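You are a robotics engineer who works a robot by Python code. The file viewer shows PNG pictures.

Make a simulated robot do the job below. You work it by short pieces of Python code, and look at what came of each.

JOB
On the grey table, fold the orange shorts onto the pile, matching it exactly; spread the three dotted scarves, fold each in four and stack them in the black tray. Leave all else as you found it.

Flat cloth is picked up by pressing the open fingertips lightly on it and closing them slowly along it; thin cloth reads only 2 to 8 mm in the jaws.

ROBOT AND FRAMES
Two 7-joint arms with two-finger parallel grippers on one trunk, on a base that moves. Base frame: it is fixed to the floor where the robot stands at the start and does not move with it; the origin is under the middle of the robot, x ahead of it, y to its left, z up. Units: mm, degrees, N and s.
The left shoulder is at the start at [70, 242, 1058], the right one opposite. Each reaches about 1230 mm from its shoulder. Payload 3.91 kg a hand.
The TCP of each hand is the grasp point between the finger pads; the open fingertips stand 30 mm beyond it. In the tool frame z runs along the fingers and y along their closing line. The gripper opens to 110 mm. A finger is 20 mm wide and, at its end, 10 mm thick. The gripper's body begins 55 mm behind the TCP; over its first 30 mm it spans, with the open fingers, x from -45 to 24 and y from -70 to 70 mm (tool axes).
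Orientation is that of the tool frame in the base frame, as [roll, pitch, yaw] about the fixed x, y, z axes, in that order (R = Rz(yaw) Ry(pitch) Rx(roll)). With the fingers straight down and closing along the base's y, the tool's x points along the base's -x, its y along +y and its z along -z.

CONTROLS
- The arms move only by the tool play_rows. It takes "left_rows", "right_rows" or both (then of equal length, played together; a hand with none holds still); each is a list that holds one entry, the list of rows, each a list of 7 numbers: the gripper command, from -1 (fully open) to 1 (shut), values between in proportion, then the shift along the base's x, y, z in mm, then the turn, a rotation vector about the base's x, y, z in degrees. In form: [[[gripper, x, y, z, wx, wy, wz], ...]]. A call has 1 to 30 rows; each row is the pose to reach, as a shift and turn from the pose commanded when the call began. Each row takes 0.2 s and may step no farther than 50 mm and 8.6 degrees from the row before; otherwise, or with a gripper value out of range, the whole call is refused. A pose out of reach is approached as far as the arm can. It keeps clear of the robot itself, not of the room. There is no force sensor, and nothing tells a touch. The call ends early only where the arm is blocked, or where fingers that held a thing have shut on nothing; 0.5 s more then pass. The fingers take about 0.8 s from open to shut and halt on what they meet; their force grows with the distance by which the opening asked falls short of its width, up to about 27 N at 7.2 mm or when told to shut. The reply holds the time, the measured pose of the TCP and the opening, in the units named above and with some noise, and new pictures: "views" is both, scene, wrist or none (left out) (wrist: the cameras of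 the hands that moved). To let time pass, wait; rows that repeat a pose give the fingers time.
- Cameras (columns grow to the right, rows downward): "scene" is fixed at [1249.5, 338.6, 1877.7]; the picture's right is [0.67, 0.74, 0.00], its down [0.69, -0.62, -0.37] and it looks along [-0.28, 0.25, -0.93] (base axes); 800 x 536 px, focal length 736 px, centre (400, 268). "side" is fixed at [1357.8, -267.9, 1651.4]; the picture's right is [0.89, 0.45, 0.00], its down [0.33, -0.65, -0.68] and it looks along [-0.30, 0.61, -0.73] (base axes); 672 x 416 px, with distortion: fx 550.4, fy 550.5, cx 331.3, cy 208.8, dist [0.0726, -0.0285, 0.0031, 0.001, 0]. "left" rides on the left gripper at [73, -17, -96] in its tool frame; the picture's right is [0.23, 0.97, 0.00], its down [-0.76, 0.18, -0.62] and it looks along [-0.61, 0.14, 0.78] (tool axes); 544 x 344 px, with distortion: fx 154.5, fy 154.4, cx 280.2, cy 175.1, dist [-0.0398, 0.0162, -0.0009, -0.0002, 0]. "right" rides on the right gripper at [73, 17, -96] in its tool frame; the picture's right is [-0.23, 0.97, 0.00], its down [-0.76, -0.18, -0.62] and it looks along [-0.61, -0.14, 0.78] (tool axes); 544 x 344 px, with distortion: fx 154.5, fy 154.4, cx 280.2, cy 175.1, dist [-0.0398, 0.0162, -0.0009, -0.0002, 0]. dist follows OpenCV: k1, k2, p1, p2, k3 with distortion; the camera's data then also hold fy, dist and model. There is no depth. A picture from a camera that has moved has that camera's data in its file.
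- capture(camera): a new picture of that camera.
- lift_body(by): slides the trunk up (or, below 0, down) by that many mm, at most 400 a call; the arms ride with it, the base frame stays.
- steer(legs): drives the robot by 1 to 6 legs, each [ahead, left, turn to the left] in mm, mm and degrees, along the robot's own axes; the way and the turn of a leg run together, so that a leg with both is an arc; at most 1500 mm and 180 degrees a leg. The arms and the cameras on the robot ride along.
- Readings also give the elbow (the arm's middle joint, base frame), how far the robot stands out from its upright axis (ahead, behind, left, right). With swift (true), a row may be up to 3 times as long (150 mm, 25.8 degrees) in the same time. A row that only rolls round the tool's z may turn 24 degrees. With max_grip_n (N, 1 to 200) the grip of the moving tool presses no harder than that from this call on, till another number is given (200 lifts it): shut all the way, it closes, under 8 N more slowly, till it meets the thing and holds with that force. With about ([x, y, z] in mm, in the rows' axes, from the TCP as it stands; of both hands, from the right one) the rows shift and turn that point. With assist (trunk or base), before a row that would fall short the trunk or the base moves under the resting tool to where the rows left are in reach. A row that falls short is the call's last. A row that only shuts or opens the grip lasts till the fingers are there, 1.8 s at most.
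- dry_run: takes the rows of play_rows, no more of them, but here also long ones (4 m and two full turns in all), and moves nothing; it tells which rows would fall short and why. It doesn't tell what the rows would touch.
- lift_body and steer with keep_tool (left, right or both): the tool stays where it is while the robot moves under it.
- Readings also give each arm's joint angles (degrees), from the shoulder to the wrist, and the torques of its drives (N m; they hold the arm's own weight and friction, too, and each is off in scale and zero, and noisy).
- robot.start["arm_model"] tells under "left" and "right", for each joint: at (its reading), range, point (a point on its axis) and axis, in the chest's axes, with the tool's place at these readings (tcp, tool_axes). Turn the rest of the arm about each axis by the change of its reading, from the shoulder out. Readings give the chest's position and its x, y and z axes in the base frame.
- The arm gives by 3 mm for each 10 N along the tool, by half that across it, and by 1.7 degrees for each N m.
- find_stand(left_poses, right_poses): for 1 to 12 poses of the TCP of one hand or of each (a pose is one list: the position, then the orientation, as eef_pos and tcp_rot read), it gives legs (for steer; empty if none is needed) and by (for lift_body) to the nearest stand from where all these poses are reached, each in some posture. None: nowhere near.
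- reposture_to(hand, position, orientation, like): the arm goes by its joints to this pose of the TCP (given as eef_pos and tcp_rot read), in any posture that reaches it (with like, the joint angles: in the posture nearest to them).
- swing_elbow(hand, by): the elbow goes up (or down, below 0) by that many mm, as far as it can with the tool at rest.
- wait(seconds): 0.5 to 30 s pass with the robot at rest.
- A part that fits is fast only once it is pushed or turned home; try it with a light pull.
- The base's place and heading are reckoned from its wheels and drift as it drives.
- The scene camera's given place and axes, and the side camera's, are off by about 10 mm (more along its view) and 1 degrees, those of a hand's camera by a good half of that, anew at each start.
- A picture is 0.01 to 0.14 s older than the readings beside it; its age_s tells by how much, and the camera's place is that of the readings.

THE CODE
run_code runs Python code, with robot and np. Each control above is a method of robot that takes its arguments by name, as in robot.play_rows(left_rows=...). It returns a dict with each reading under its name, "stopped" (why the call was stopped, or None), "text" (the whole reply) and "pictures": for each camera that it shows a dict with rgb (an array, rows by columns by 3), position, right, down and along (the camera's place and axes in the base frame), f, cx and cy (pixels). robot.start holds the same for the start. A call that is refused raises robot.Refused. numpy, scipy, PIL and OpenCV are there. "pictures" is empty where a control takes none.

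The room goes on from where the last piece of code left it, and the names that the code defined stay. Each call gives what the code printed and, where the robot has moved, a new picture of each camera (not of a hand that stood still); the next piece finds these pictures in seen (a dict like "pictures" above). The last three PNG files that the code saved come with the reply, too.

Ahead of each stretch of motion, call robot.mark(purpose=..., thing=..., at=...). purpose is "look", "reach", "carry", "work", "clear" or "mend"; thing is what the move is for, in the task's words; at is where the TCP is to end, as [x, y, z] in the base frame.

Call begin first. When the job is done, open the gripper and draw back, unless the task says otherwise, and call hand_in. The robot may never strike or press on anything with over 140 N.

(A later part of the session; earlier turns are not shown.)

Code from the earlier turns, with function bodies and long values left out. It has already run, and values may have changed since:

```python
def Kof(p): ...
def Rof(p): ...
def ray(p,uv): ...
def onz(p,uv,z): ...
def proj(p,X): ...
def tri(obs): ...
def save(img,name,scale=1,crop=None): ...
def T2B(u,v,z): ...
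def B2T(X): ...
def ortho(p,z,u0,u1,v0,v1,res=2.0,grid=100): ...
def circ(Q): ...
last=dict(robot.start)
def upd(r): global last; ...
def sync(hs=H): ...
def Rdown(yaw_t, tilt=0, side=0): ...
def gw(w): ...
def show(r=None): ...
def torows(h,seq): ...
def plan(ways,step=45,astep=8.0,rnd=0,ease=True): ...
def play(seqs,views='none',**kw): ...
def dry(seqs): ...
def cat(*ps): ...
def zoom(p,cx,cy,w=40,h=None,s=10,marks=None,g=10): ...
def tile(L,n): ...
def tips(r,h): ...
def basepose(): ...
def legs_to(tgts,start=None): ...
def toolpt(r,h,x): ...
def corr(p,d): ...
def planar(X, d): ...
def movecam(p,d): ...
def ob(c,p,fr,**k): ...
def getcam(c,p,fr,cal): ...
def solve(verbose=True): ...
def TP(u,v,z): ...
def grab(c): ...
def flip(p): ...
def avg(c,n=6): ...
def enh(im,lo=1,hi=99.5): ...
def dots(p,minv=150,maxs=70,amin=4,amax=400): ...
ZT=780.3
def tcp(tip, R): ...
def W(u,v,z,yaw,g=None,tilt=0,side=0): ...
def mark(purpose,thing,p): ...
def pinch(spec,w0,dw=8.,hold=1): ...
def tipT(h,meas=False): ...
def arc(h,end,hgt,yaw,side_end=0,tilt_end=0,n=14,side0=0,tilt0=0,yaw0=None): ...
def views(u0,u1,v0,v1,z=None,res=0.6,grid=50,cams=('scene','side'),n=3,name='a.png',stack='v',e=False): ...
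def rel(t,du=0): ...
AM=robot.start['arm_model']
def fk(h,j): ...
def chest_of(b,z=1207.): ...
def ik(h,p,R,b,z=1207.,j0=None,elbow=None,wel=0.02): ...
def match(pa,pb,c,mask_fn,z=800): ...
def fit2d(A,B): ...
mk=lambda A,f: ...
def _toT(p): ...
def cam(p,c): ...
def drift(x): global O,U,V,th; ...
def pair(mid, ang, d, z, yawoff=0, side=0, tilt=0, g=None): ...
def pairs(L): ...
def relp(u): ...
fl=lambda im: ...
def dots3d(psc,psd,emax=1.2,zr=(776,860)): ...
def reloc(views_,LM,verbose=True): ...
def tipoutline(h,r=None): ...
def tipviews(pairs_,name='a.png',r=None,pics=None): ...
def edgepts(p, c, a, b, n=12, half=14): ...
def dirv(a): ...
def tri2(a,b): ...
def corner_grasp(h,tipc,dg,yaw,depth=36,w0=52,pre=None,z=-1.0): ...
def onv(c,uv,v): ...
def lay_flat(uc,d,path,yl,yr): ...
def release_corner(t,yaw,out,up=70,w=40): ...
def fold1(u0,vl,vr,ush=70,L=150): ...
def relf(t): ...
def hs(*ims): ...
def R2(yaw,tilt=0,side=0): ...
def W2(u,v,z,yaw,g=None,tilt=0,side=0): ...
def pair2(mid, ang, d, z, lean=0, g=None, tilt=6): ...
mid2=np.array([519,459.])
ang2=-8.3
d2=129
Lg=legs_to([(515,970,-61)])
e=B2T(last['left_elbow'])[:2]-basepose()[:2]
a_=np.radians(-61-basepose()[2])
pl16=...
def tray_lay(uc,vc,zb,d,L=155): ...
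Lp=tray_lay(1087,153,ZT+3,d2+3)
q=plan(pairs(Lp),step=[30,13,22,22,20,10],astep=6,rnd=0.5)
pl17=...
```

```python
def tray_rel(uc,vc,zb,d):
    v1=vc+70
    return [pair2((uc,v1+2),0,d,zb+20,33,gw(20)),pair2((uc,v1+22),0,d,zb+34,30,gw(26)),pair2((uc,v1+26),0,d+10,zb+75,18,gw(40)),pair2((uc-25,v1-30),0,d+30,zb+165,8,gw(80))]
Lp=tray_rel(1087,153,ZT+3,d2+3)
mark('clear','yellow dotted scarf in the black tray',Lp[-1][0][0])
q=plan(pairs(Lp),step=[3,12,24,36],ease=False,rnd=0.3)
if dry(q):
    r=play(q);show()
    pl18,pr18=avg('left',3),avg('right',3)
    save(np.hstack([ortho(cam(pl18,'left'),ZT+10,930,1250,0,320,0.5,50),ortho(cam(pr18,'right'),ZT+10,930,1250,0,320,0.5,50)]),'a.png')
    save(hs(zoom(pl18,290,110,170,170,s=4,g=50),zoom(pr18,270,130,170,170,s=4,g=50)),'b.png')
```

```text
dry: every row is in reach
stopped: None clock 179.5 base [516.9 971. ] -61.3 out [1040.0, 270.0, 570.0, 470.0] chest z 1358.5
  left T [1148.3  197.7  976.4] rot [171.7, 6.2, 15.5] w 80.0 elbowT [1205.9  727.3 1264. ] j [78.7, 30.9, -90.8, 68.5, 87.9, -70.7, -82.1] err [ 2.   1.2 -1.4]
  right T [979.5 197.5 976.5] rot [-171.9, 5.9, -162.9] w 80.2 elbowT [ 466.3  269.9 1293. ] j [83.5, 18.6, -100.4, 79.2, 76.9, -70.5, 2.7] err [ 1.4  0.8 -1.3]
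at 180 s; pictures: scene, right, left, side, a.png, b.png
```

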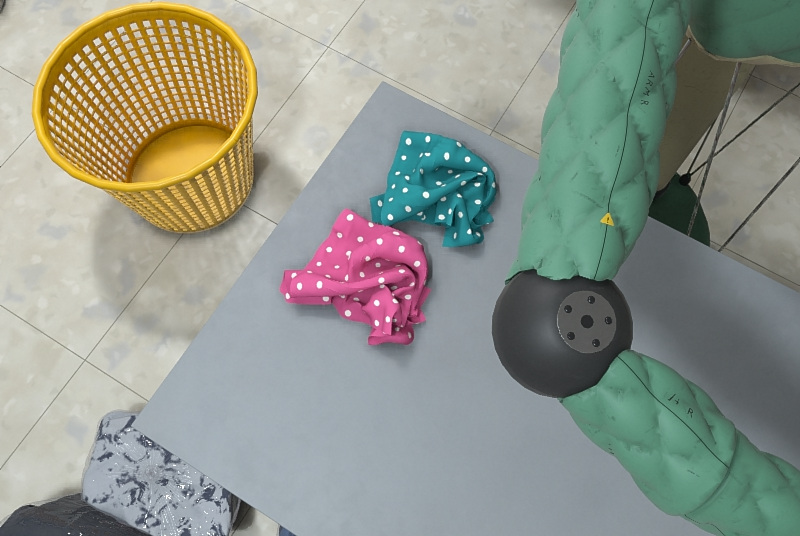

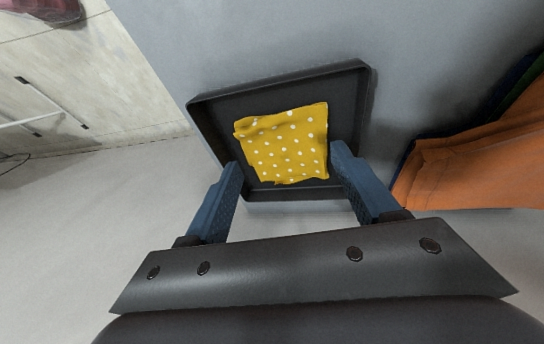

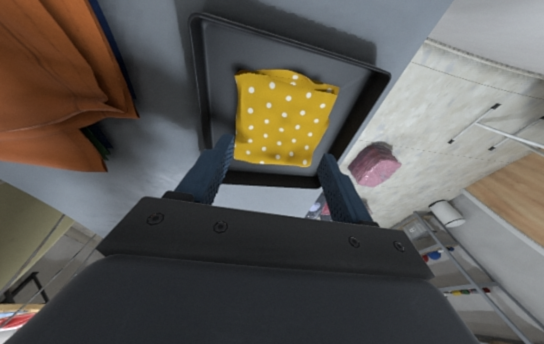

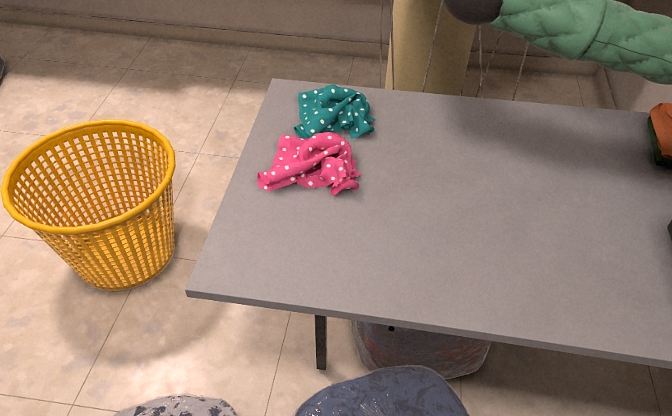

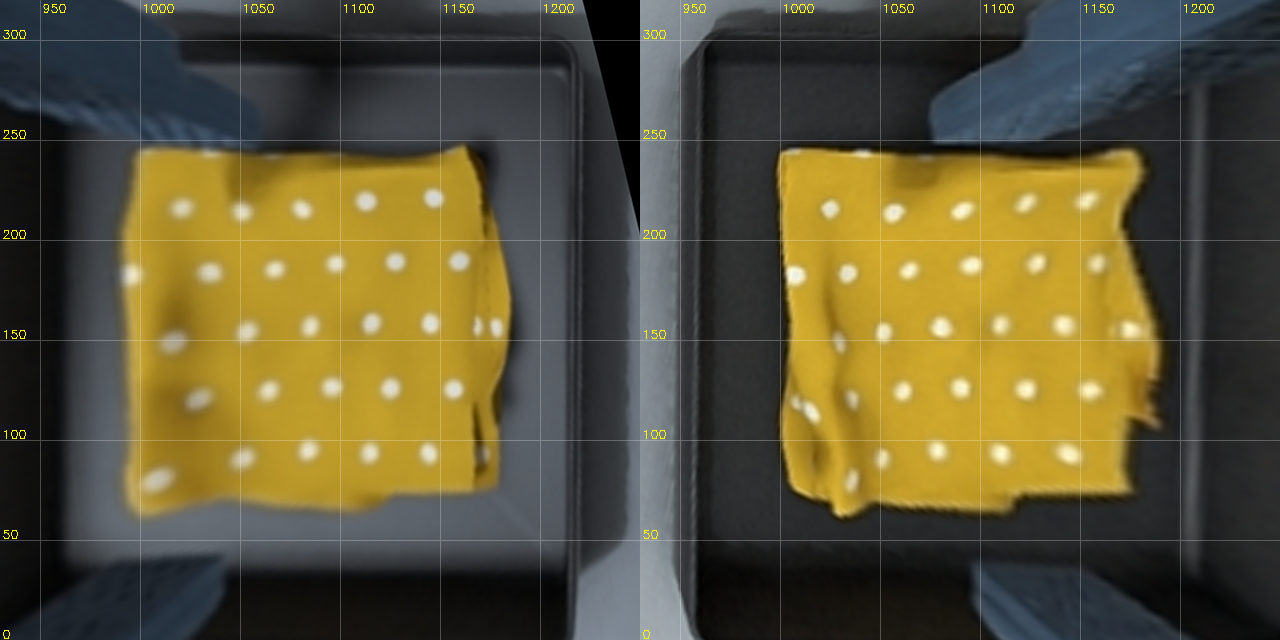

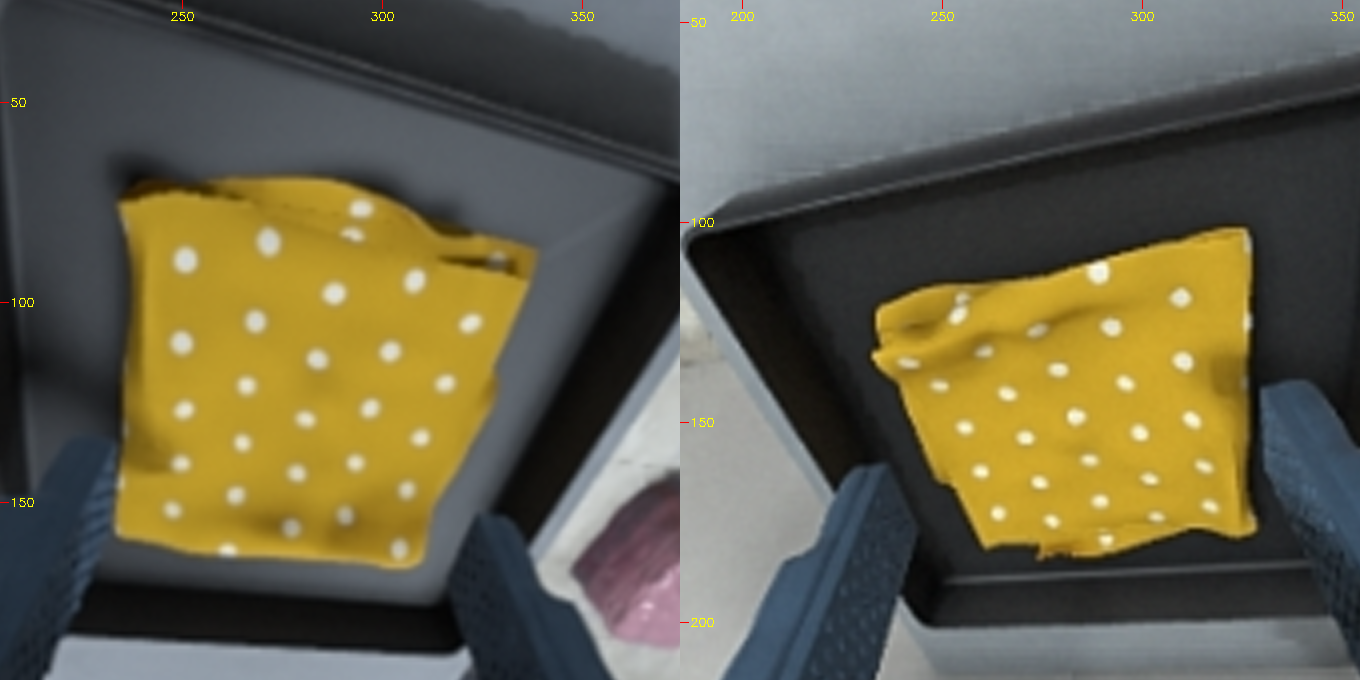

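```python
pl18b,pr18b=avg('left',8),avg('right',8)
save(np.vstack([hs(enh(zoom(pl17,325,140,110,70,s=7,g=20)),enh(zoom(pl18b,300,100,90,60,s=8,g=20))),hs(enh(zoom(pl16,278,112,70,80,s=7,g=20)),enh(zoom(pr18b,275,165,100,50,s=10,g=20)))]),'a.png')
```

```text
at 180 s; pictures: a.png
```

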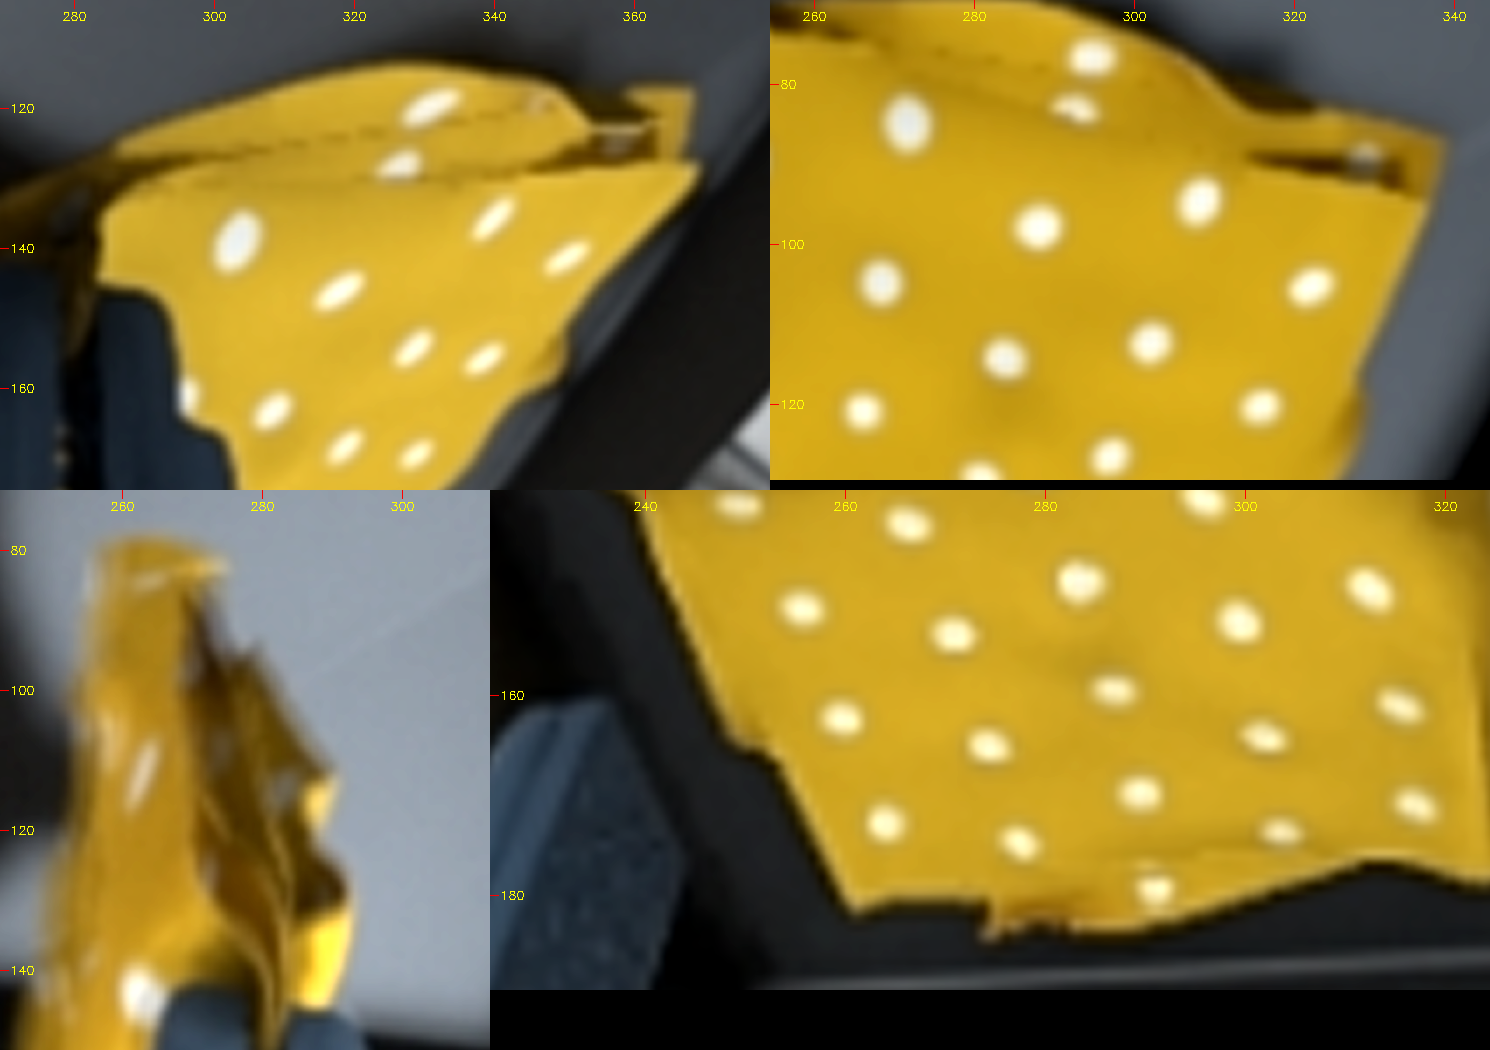

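```python
cl,cr=cam(pl18b,'left'),cam(pr18b,'right')
Dl,Dr=dots(pl18b,amin=3),dots(pr18b,amin=3)
out=[]
for a in Dl:
    c=[]
    for b in Dr:
        Y,e=tri([(cl,a[:2]),(cr,b[:2])]);T=B2T(Y)
        if e[0]<3 and 778<T[2]<825 and 980<T[0]<1200: c.append((e[0],T))
    if c: 
        c.sort(key=lambda x:abs(x[1][2]-795));out.append(np.r_[c[0][1],c[0][0],len(c)])
out=np.array(out);print(out[np.lexsort((out[:,0],(out[:,1]/30).round()))])
save(hs(enh(zoom(pr18b,255,125,70,70,s=10,g=10)),enh(zoom(pl18b,295,150,70,70,s=10,g=10))),'a.png')
```

```text
[[1025.2   90.9  810.9    0.1    1. ]
 [1051.1   90.7  789.9    0.2    2. ]
 [1081.7   93.2  785.3    0.     2. ]
 [1113.    91.9  786.5    0.3    2. ]
 [1144.    93.6  790.5    0.2    1. ]
 [1033.4  122.5  795.9    0.1    2. ]
 [1062.5  123.8  787.9    0.2    2. ]
 [1093.6  124.8  785.4    0.3    2. ]
 [1124.5  124.9  787.6    0.2    2. ]
 [1156.4  125.2  788.8    0.1    1. ]
 [1024.4  152.2  800.1    0.1    2. ]
 [1052.7  153.7  788.5    0.6    2. ]
 [1083.   155.7  787.1    0.3    2. ]
 [1113.6  157.   785.8    0.4    2. ]
 [1144.4  157.1  787.8    0.5    2. ]
 [1170.   156.9  794.8    0.9    1. ]
 [1177.4  155.   787.8    0.8    1. ]
 [1034.1  183.5  789.3    0.4    2. ]
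 [1065.5  184.6  787.7    0.     2. ]
 [1096.8  187.6  788.5    0.2    2. ]
 [1127.9  189.   791.2    0.5    2. ]
 [1159.2  189.   788.9    0.4    1. ]
 [1023.4  216.1  793.1    0.3    2. ]
 [1053.9  214.5  794.8    0.3    2. ]
 [1085.4  215.6  798.3    0.4    2. ]
 [1116.3  219.3  798.2    0.4    2. ]
 [1148.1  220.5  795.2    0.7    1. ]]
at 180 s; pictures: a.png
```

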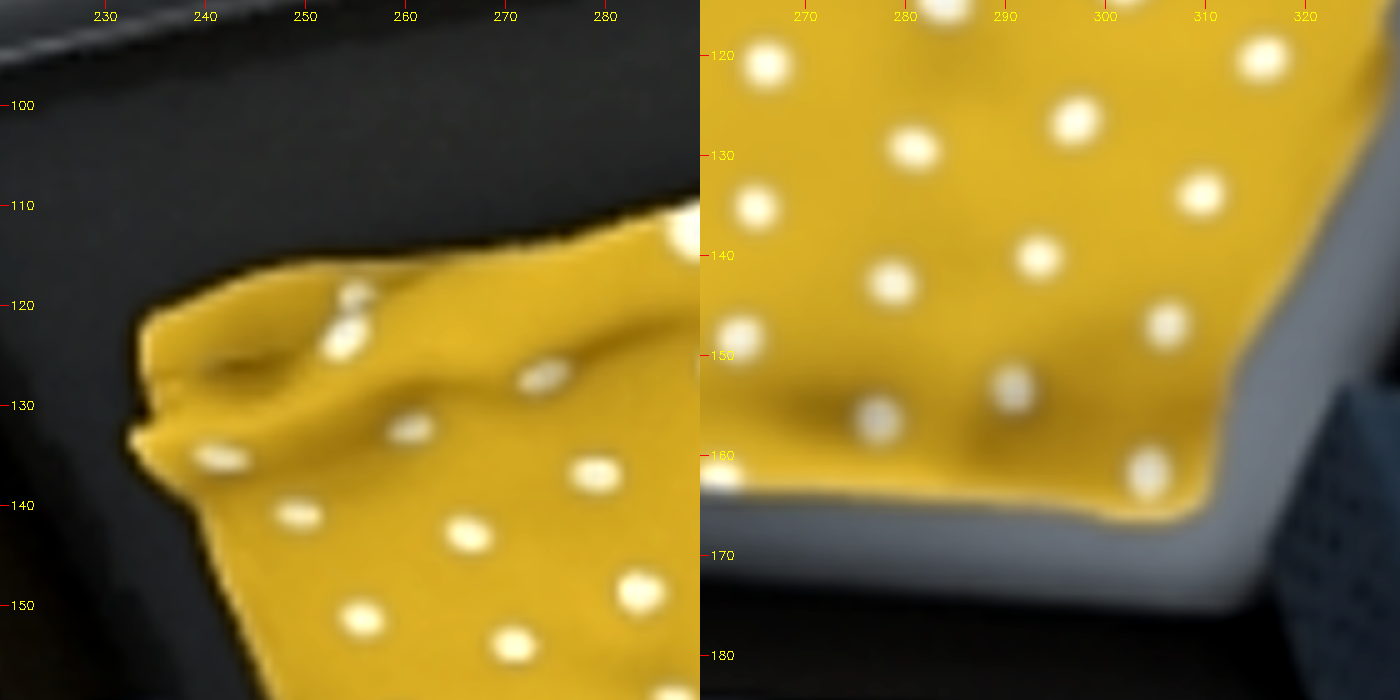

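```python
pl=avg('left',3);pr=avg('right',3);sc=avg('scene',3);sd=avg('side',3)
save(np.vstack([pl['rgb'],pr['rgb']]),'a.png',2)
save(hs(sc['rgb'],sd['rgb']),'b.png')
save(hs(ortho(cam(pl,'left'),ZT+14,930,1250,0,310,0.45,50),ortho(cam(pr,'right'),ZT+14,930,1250,0,310,0.45,50)),'c.png')
```

```text
(p, z, u0, u1, v0, v1, res=2.0, grid=100)
at 180 s; pictures: a.png, b.png, c.png
```

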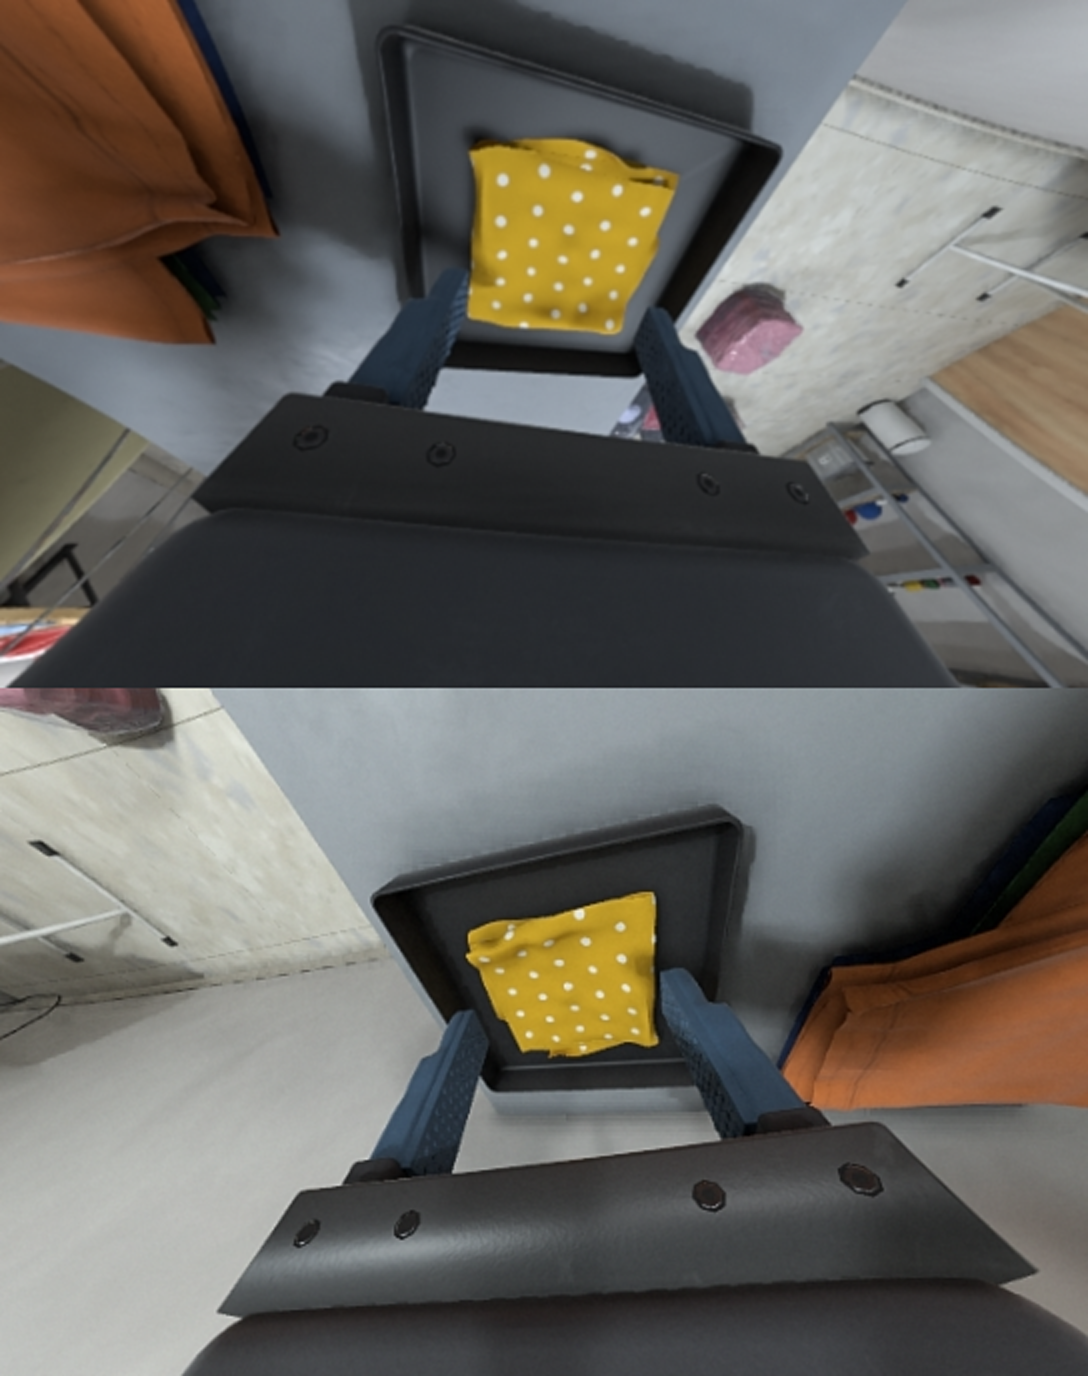

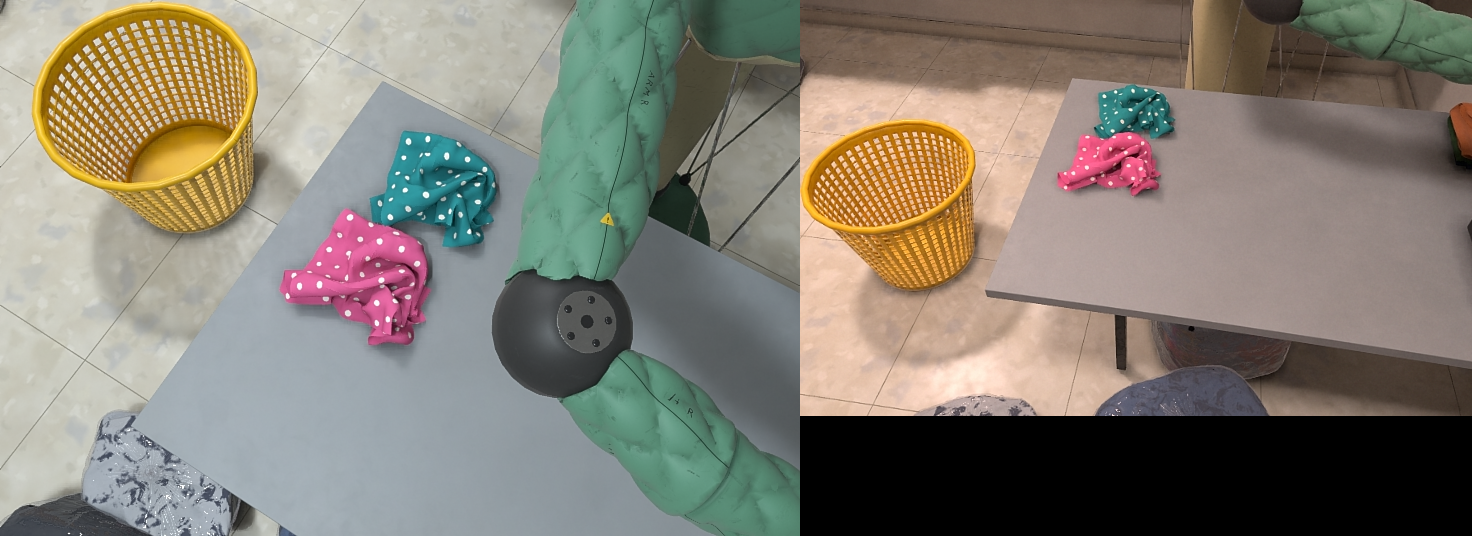

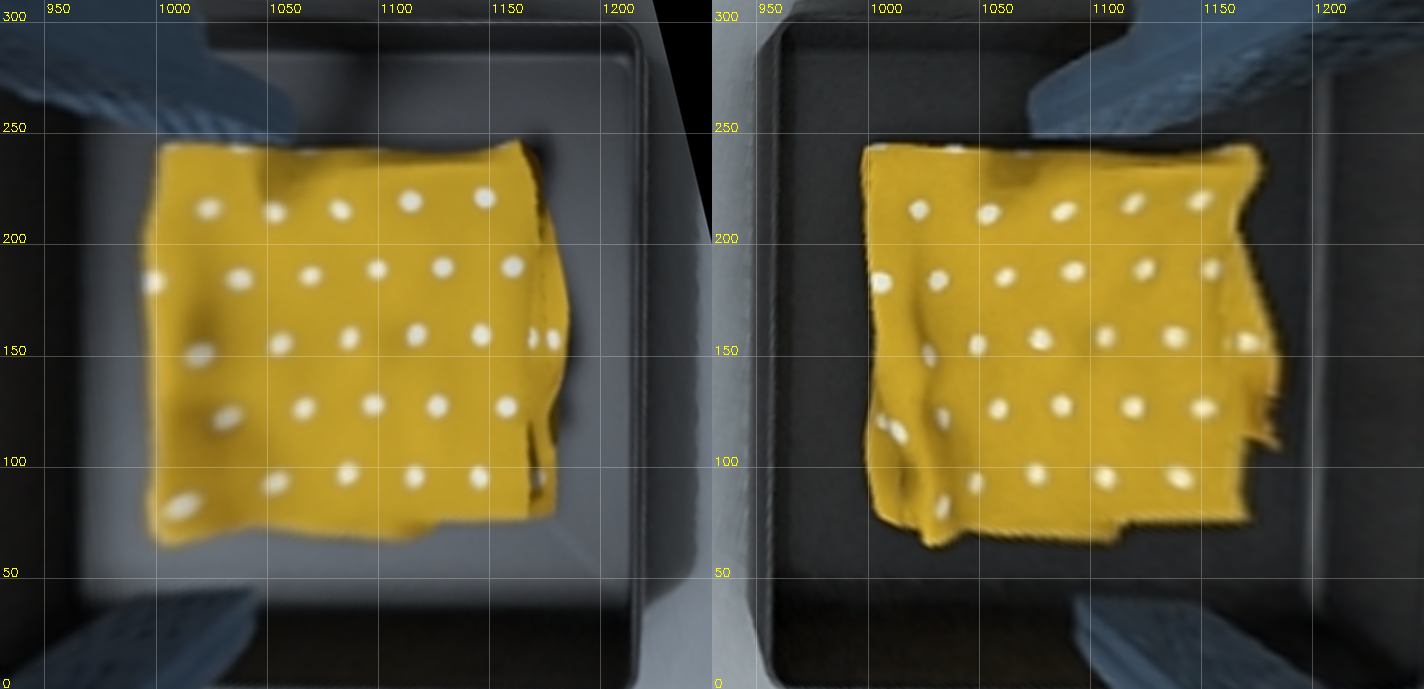

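```python
import time
show()
print(AM['right']['range']);print(AM['left']['range'])
print(tipT('left'),tipT('right'))
w1=[W(995,130,ZT+130,45,gw(50)),W(1018,92,ZT+70,90,gw(38))]
w2=[W(1020,92,802,90,gw(38))]
w3=[W(1015,105,ZT+75,85),W(960,140,ZT+115,45),W(915,200,ZT+130,0),W(905,260,ZT+130,-45),W(915,305,ZT+125,-70)]
q=plan({'right':w1+w2+w3});dry(q)
b=basepose();j=None
for p,R,g in w1+w2+w3:
    j,e,el=ik('right',p,R,b,z=last['chest position'][2],j0=j);print(j.round(),round(e,1),el.round())
```

```text
stopped: None clock 179.5 base [516.9 971. ] -61.3 out [1040.0, 270.0, 570.0, 470.0] chest z 1358.5
  left T [1148.3  197.7  976.4] rot [171.7, 6.2, 15.5] w 80.0 elbowT [1205.9  727.3 1264. ] j [78.7, 30.9, -90.8, 68.5, 87.9, -70.7, -82.1] err [ 2.   1.2 -1.4]
  right T [979.5 197.5 976.5] rot [-171.9, 5.9, -162.9] w 80.2 elbowT [ 466.3  269.9 1293. ] j [83.5, 18.6, -100.4, 79.2, 76.9, -70.5, 2.7] err [ 1.4  0.8 -1.3]
[[-66.0, 170.0], [-23.0, 147.0], [-147.0, 147.0], [2.0, 144.0], [-164.0, 164.0], [-115.0, 115.0], [-172.0, 172.0]]
[[-66.0, 170.0], [-23.0, 147.0], [-147.0, 147.0], [2.0, 144.0], [-164.0, 164.0], [-115.0, 115.0], [-172.0, 172.0]]
[1143.   193.   948.3] [981.  193.  948.3]
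dry: every row is in reach
[ 79.  10. -98.  54.  87. -76. -61.] 0.0 [ 541.  302. 1252.]
[  75.    0.  -97.   32.   88.  -73. -118.] 0.0 [ 614.  351. 1214.]
[  72.   -5.  -97.   21.   88.  -71. -124.] 0.0 [ 649.  386. 1186.]
[  75.    3.  -97.   38.   87.  -74. -110.] 0.0 [ 596.  338. 1218.]
[ 78.  14. -97.  61.  85. -75. -59.] 0.0 [ 500.  289. 1244.]
[ 78.  22. -96.  77.  81. -77.  -4.] 0.0 [ 434.  271. 1247.]
[ 76.  23. -94.  86.  77. -79.  48.] 0.0 [ 415.  272. 1229.]
[ 74.  22. -93.  89.  75. -81.  77.] 0.0 [ 423.  278. 1212.]
at 180 s; pictures: scene, side
```

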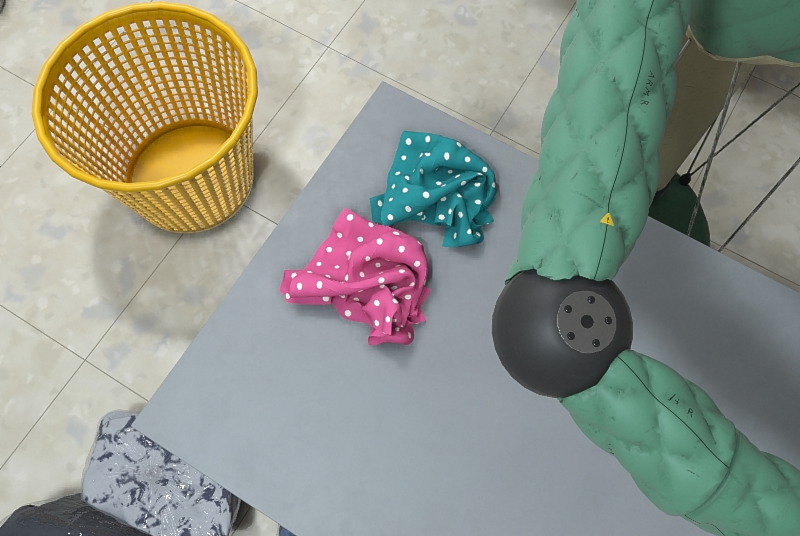

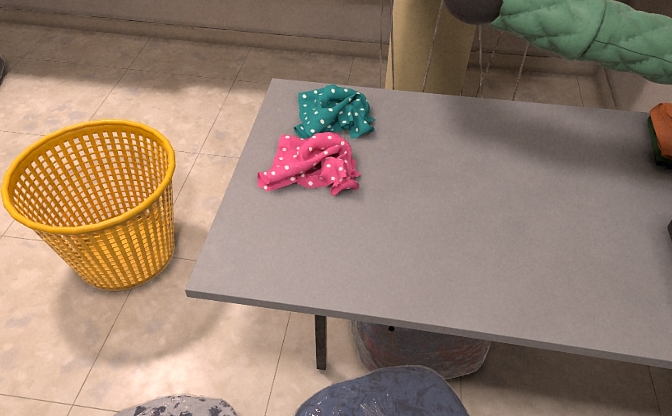

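```python
q=plan({'right':[W(1000,135,ZT+135,48,gw(52)),W(1019,92,ZT+68,90,gw(38))]},rnd=0.6)
mark('mend','yellow scarf',q['right'][-1][0])
r=play(q);show()
pr=avg('right',4);pl=avg('left',4)
cr=cam(pr,'right')
mk=proj(cr,[T2B(1018,78,816),T2B(1025,91,811),T2B(1003,72,790),T2B(1178,112,795),T2B(1118,68,792)])
print(mk)
save(pr,'a.png',2.4)
save(enh(zoom(pr,mk[0][0],mk[0][1]+10,200,110,s=6,marks=mk,g=20)),'b.png')
```

```text
stopped: None clock 183.2 base [516.9 971. ] -61.3 out [1090.0, 270.0, 580.0, 330.0] chest z 1358.7
  left T [1148.3  198.2  976.4] rot [171.7, 6.2, 15.5] w 80.0 elbowT [1205.9  727.3 1265. ] j [78.7, 31.0, -90.8, 68.7, 87.9, -70.7, -81.9] err [ 1.8  1.6 -1.4]
  right T [1022.3   92.6  877.3] rot [-180.0, 0.0, -73.7] w 39.2 elbowT [ 593.1  332.8 1225. ] j [76.3, 3.5, -98.9, 39.3, 88.3, -72.6, -114.0] err [ 3.   1.4 -1. ]
[[283.6 128.8]
 [279.8 139.9]
 [295.6 111.5]
 [176.4 171.8]
 [198.2 132. ]]
at 183 s; pictures: scene, right, side, a.png, b.png
```

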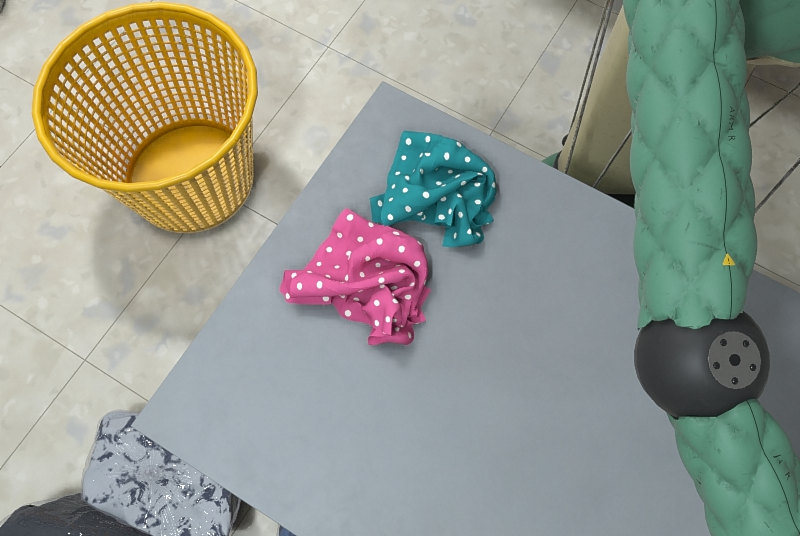

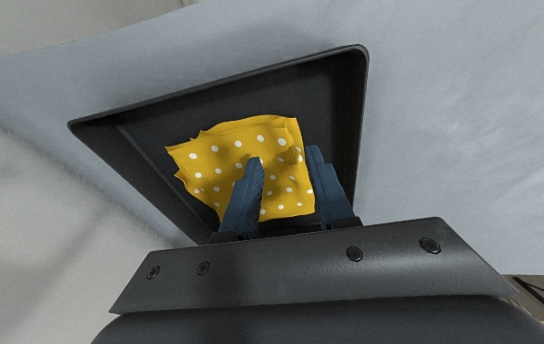

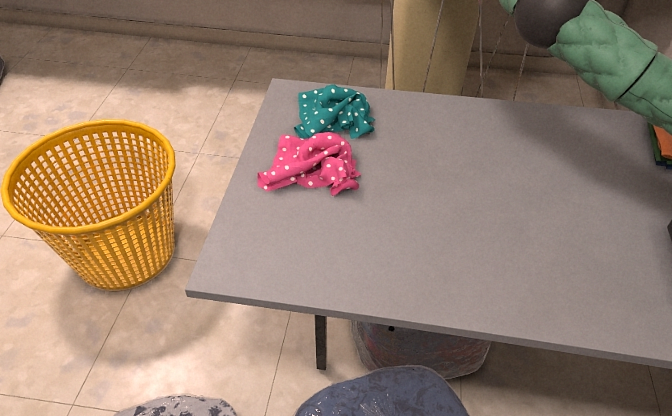

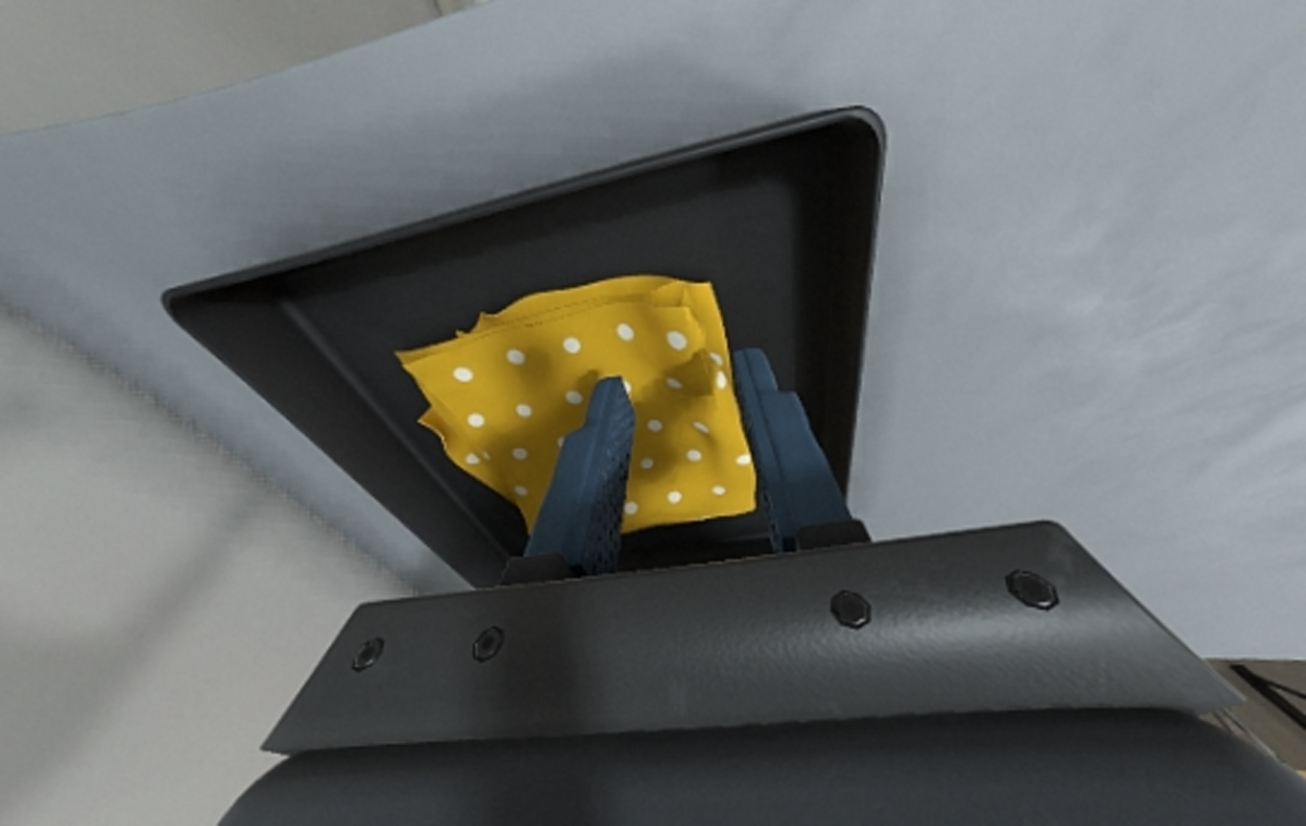

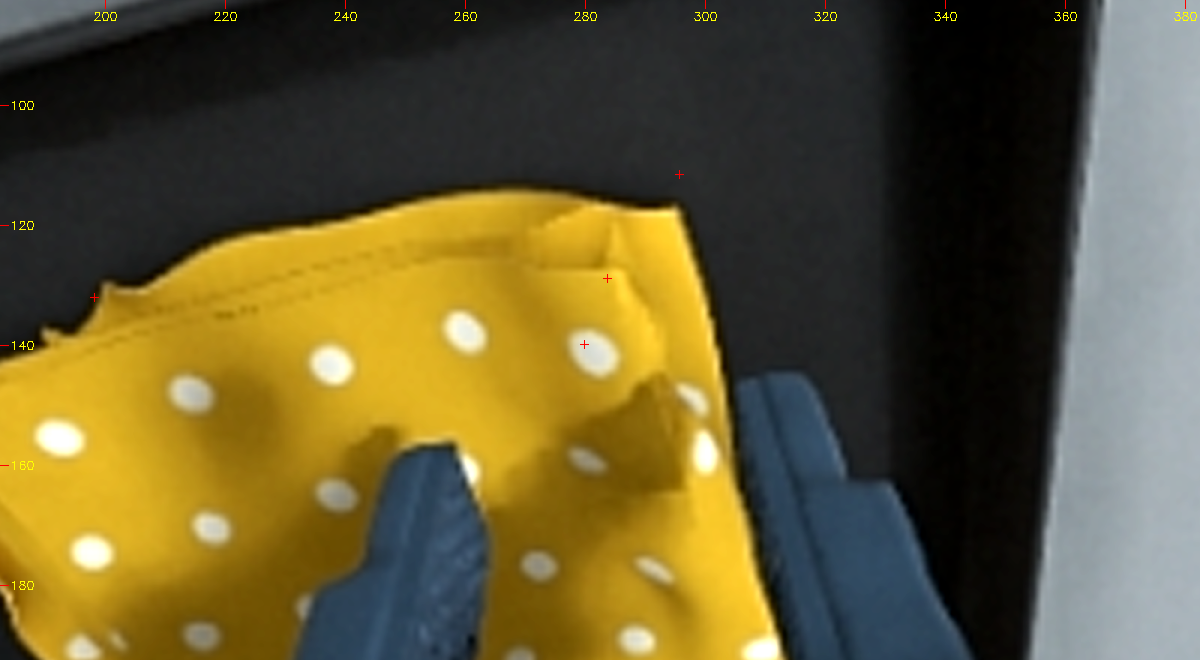

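```python
pr=avg('right',10);pl=avg('left',6);cr=cam(pr,'right');cl=cam(pl,'left')
def yen(im,lo=None,hi=None):
    g=np.array(im,float)[...,0]*0.5+np.array(im,float)[...,1]*0.5
    m=g>80
    lo=np.percentile(g[m],3) if lo is None else lo;hi=np.percentile(g[m],92) if hi is None else hi
    o=np.clip((g-lo)/(hi-lo),0,1)*255
    return np.repeat(o[...,None],3,2).astype(np.uint8)
pe=dict(pr);pe['rgb']=yen(pr['rgb'],120,215)
save(np.vstack([zoom(pr,235,145,160,80,s=8,g=10),zoom(pe,235,145,160,80,s=8,g=10)]),'a.png')
mk=proj(cl,[T2B(1018,78,816),T2B(1025,91,811),T2B(1178,112,795)]);print(mk)
save(zoom(pl,287,120,120,115,s=9,marks=mk,g=10),'b.png')
print(dots(pr)[:,:2].round(1));print(dots(pl)[:,:2].round(1))
```

```text
[[309.4 166.3]
 [304.6 162. ]
 [321.5  83.8]]
[[260.  137.9]
 [281.5 141.3]
 [237.9 143.5]
 [214.5 148.2]
 [298.2 148.9]
 [192.5 155.5]
 [300.2 157.9]
 [280.3 159.2]
 [238.6 165.1]
 [217.8 170.8]
 [197.9 174.6]
 [272.1 176.6]
 [291.4 177.3]
 [216.1 188.6]
 [288.7 189.3]
 [196.3 190.7]
 [269.3 192.8]
 [216.5 204. ]
 [299.  204. ]
 [280.6 206.5]]
[[295.1  76.8]
 [272.   85. ]
 [293.6  83.2]
 [251.5  89.8]
 [308.5  94.8]
 [288.6  98. ]
 [268.5 105. ]
 [322.5 105.5]
 [250.4 110.4]
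 [302.5 112.5]
 [284.3 114.5]
 [316.3 120.5]
 [266.5 121. ]
 [297.4 126.6]
 [250.7 127.2]
 [281.  129.3]
 [309.8 134.1]
 [265.3 135. ]
 [250.  140.5]
 [293.5 140.3]
 [279.  143. ]
 [263.7 148.5]
 [306.5 147.3]
 [248.  152. ]
 [291.1 153.7]
 [277.7 156.5]]
at 183 s; pictures: a.png, b.png
```

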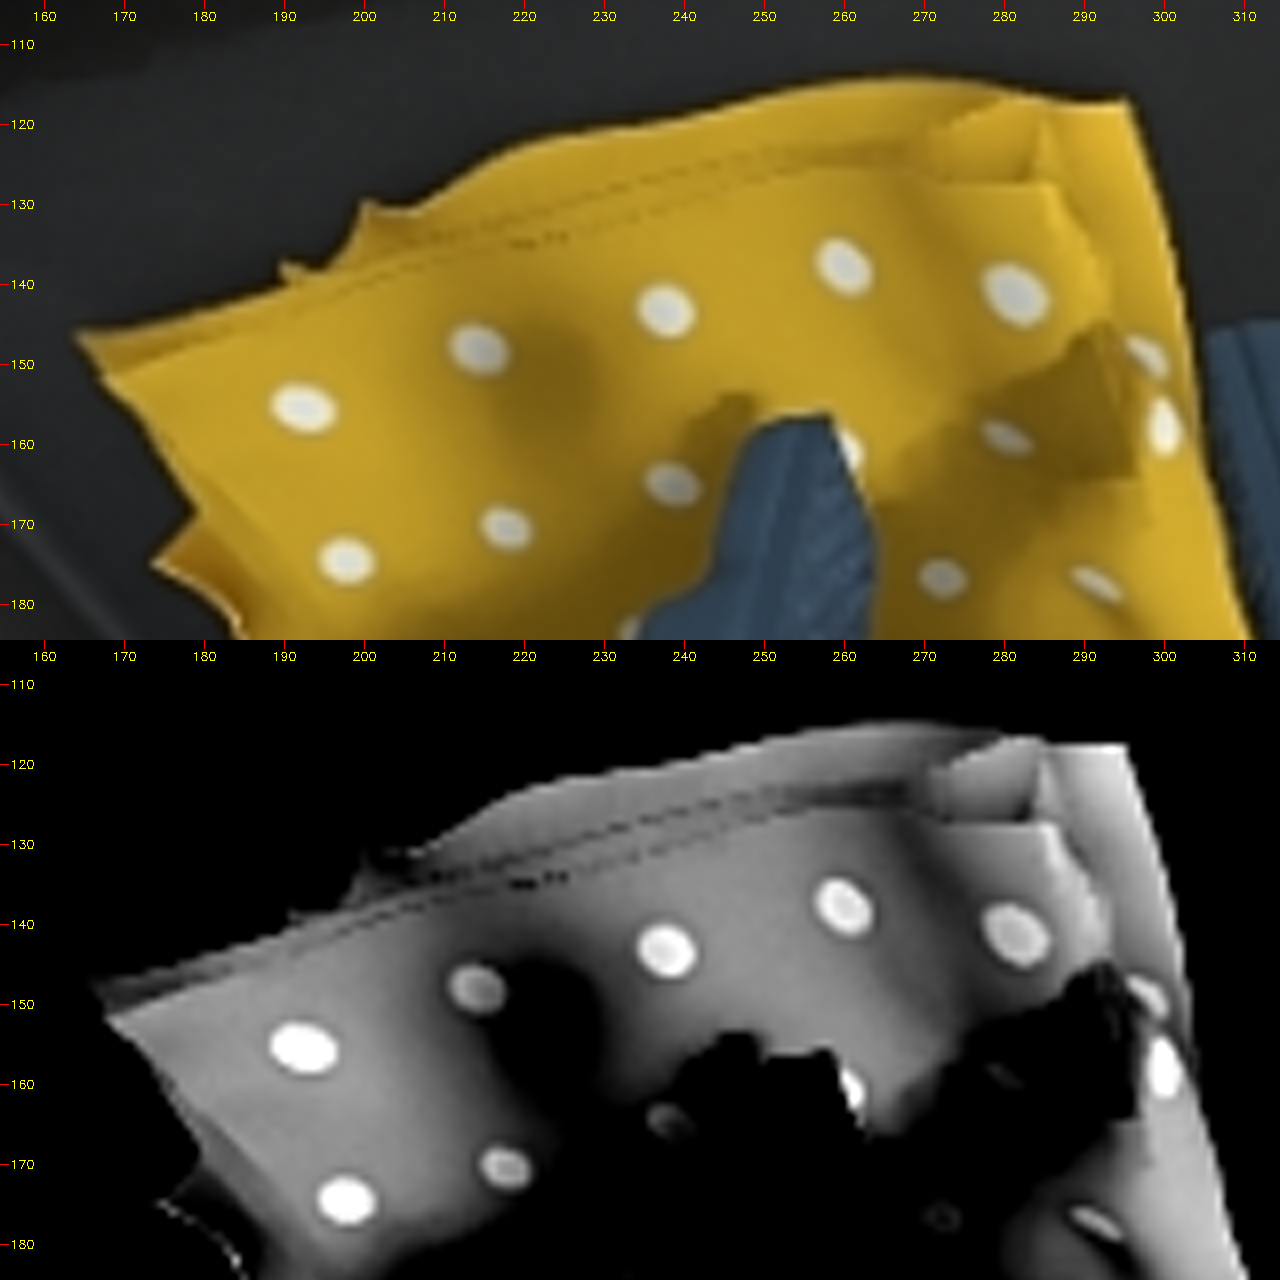

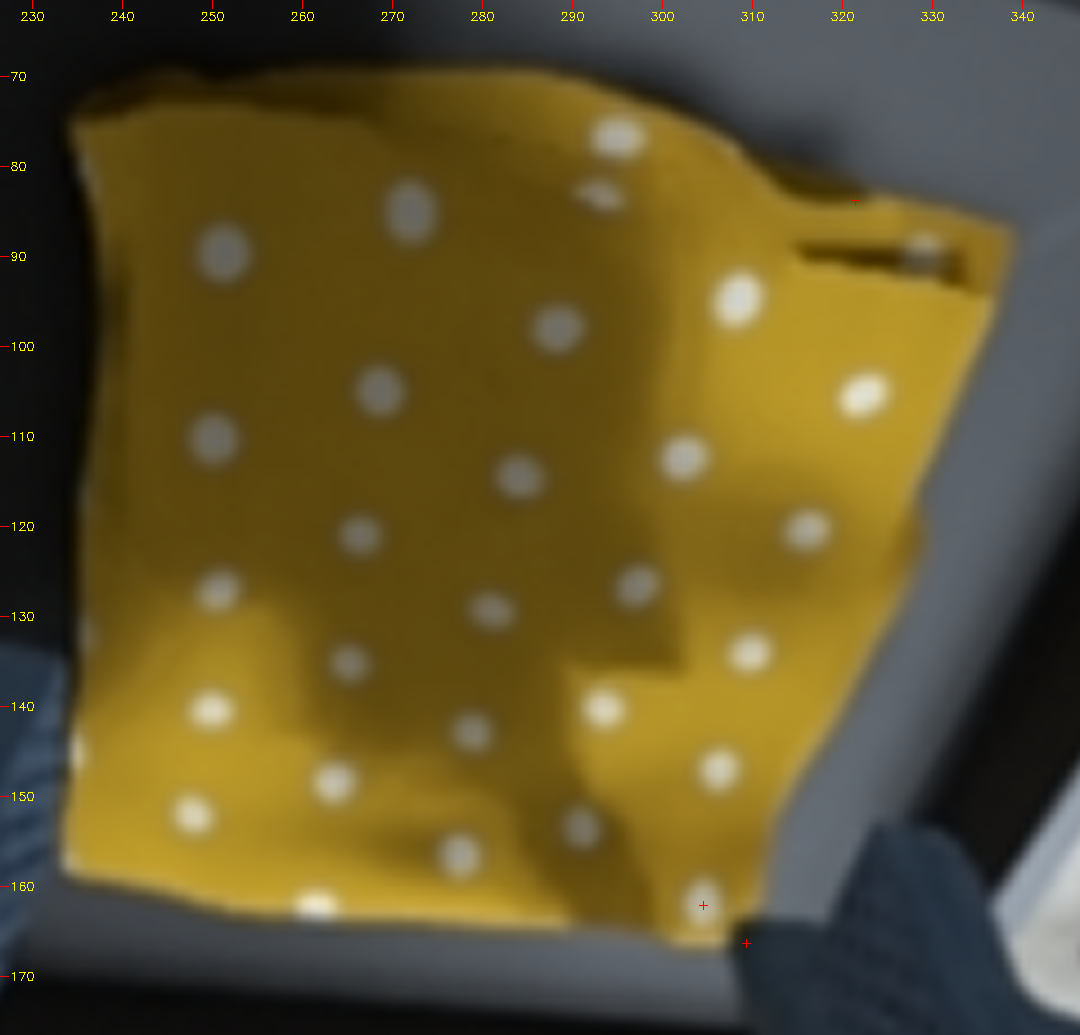

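```python
def triLR(a,b):
    Y,e=tri([(cl,a),(cr,b)]);return B2T(Y).round(1),round(e[0],1)
P={'L1 corner':((336.3,94.5),(167,151.5)),'2nd corner':((339.3,86.8),(163.7,146)),'K?':((322.5,83),(173.3,175)),'K2':((321,81),(173.3,175)),'N':((329.5,121.5),(200.3,129.6)),
'dotA':((322.5,105.5),(192.5,155.5)),'dotB':((316.3,120.5),(214.5,148.2)),'dotC':((309.8,134.1),(237.9,143.5)),'dotD':((306.5,147.3),(260,137.9)),'dotE':((304.6,162),(281.5,141.3)),
'dotF':((308.5,94.8),(197.9,174.6)),'dotG':((302.5,112.5),(217.8,170.8)),'dotH':((297.4,126.6),(238.6,165.1)),'dotI':((291.1,153.7),(280.3,159.2)),'dotJ':((279,143),(272.1,176.6)),'dotK':((277.7,156.5),(291.4,177.3)),'dotL':((263.7,148.5),(288.7,189.3)),'dotM':((248,152),(299,204))}
for k,(a,b) in P.items(): print(k,*triLR(a,b))
for nm,px in {'K':(173.3,175),'N':(200.3,129.6),'sp':(189.7,137.5),"M'":(295.8,116.8),'crest':(286,127.3),'sail':(284,116.3)}.items():
    print(nm,[B2T(onz(cr,px,z)).round()[:2].tolist() for z in (784,790,796,802,810,818)])
pe=dict(pl);pe['rgb']=np.clip(np.array(pl['rgb'],float)**0.6*10,0,255).astype(np.uint8)
pe2=dict(pr);pe2['rgb']=np.clip(np.array(pr['rgb'],float)**0.6*10,0,255).astype(np.uint8)
save(hs(zoom(pe,315,97,56,66,s=12,g=10),zoom(pe2,186,166,56,80,s=12,g=10)),'a.png')
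```

```text
L1 corner [1167.9   80.3  796.6] 0.2
2nd corner [1177.7   75.6  785.8] 0.9
K? [1180.5  113.1  800.3] 0.1
K2 [1182.6  115.   797.7] 0.8
N [1116.3   66.   789.6] 0.9
dotA [1143.9   94.6  791.7] 0.9
dotB [1112.7   93.   787.9] 1.1
dotC [1081.    94.2  786.8] 1.0
dotD [1050.4   91.5  791.2] 1.0
dotE [1024.3   91.9  811.4] 1.2
dotF [1155.9  125.9  789.9] 0.8
dotG [1124.1  126.1  789.9] 0.8
dotH [1093.2  125.6  786.4] 0.9
dotI [1032.6  123.1  796.7] 0.7
dotJ [1051.8  154.1  789.3] 0.5
dotK [1023.9  152.3  800.6] 0.7
dotL [1033.4  184.   789.6] 0.5
dotM [1022.8  216.4  793.8] 0.7
K [[1198.0, 122.0], [1191.0, 119.0], [1185.0, 115.0], [1179.0, 112.0], [1170.0, 108.0], [1162.0, 103.0]]
N [[1119.0, 68.0], [1115.0, 67.0], [1112.0, 65.0], [1108.0, 63.0], [1103.0, 61.0], [1098.0, 59.0]]
sp [[1138.0, 74.0], [1133.0, 72.0], [1129.0, 71.0], [1125.0, 69.0], [1119.0, 66.0], [1113.0, 64.0]]
M' [[1004.0, 80.0], [1004.0, 78.0], [1004.0, 76.0], [1004.0, 74.0], [1004.0, 71.0], [1004.0, 68.0]]
crest [[1017.0, 89.0], [1017.0, 87.0], [1016.0, 85.0], [1016.0, 82.0], [1016.0, 79.0], [1015.0, 76.0]]
sail [[1017.0, 76.0], [1016.0, 74.0], [1016.0, 72.0], [1016.0, 71.0], [1015.0, 68.0], [1015.0, 66.0]]
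at 183 s; pictures: a.png
```

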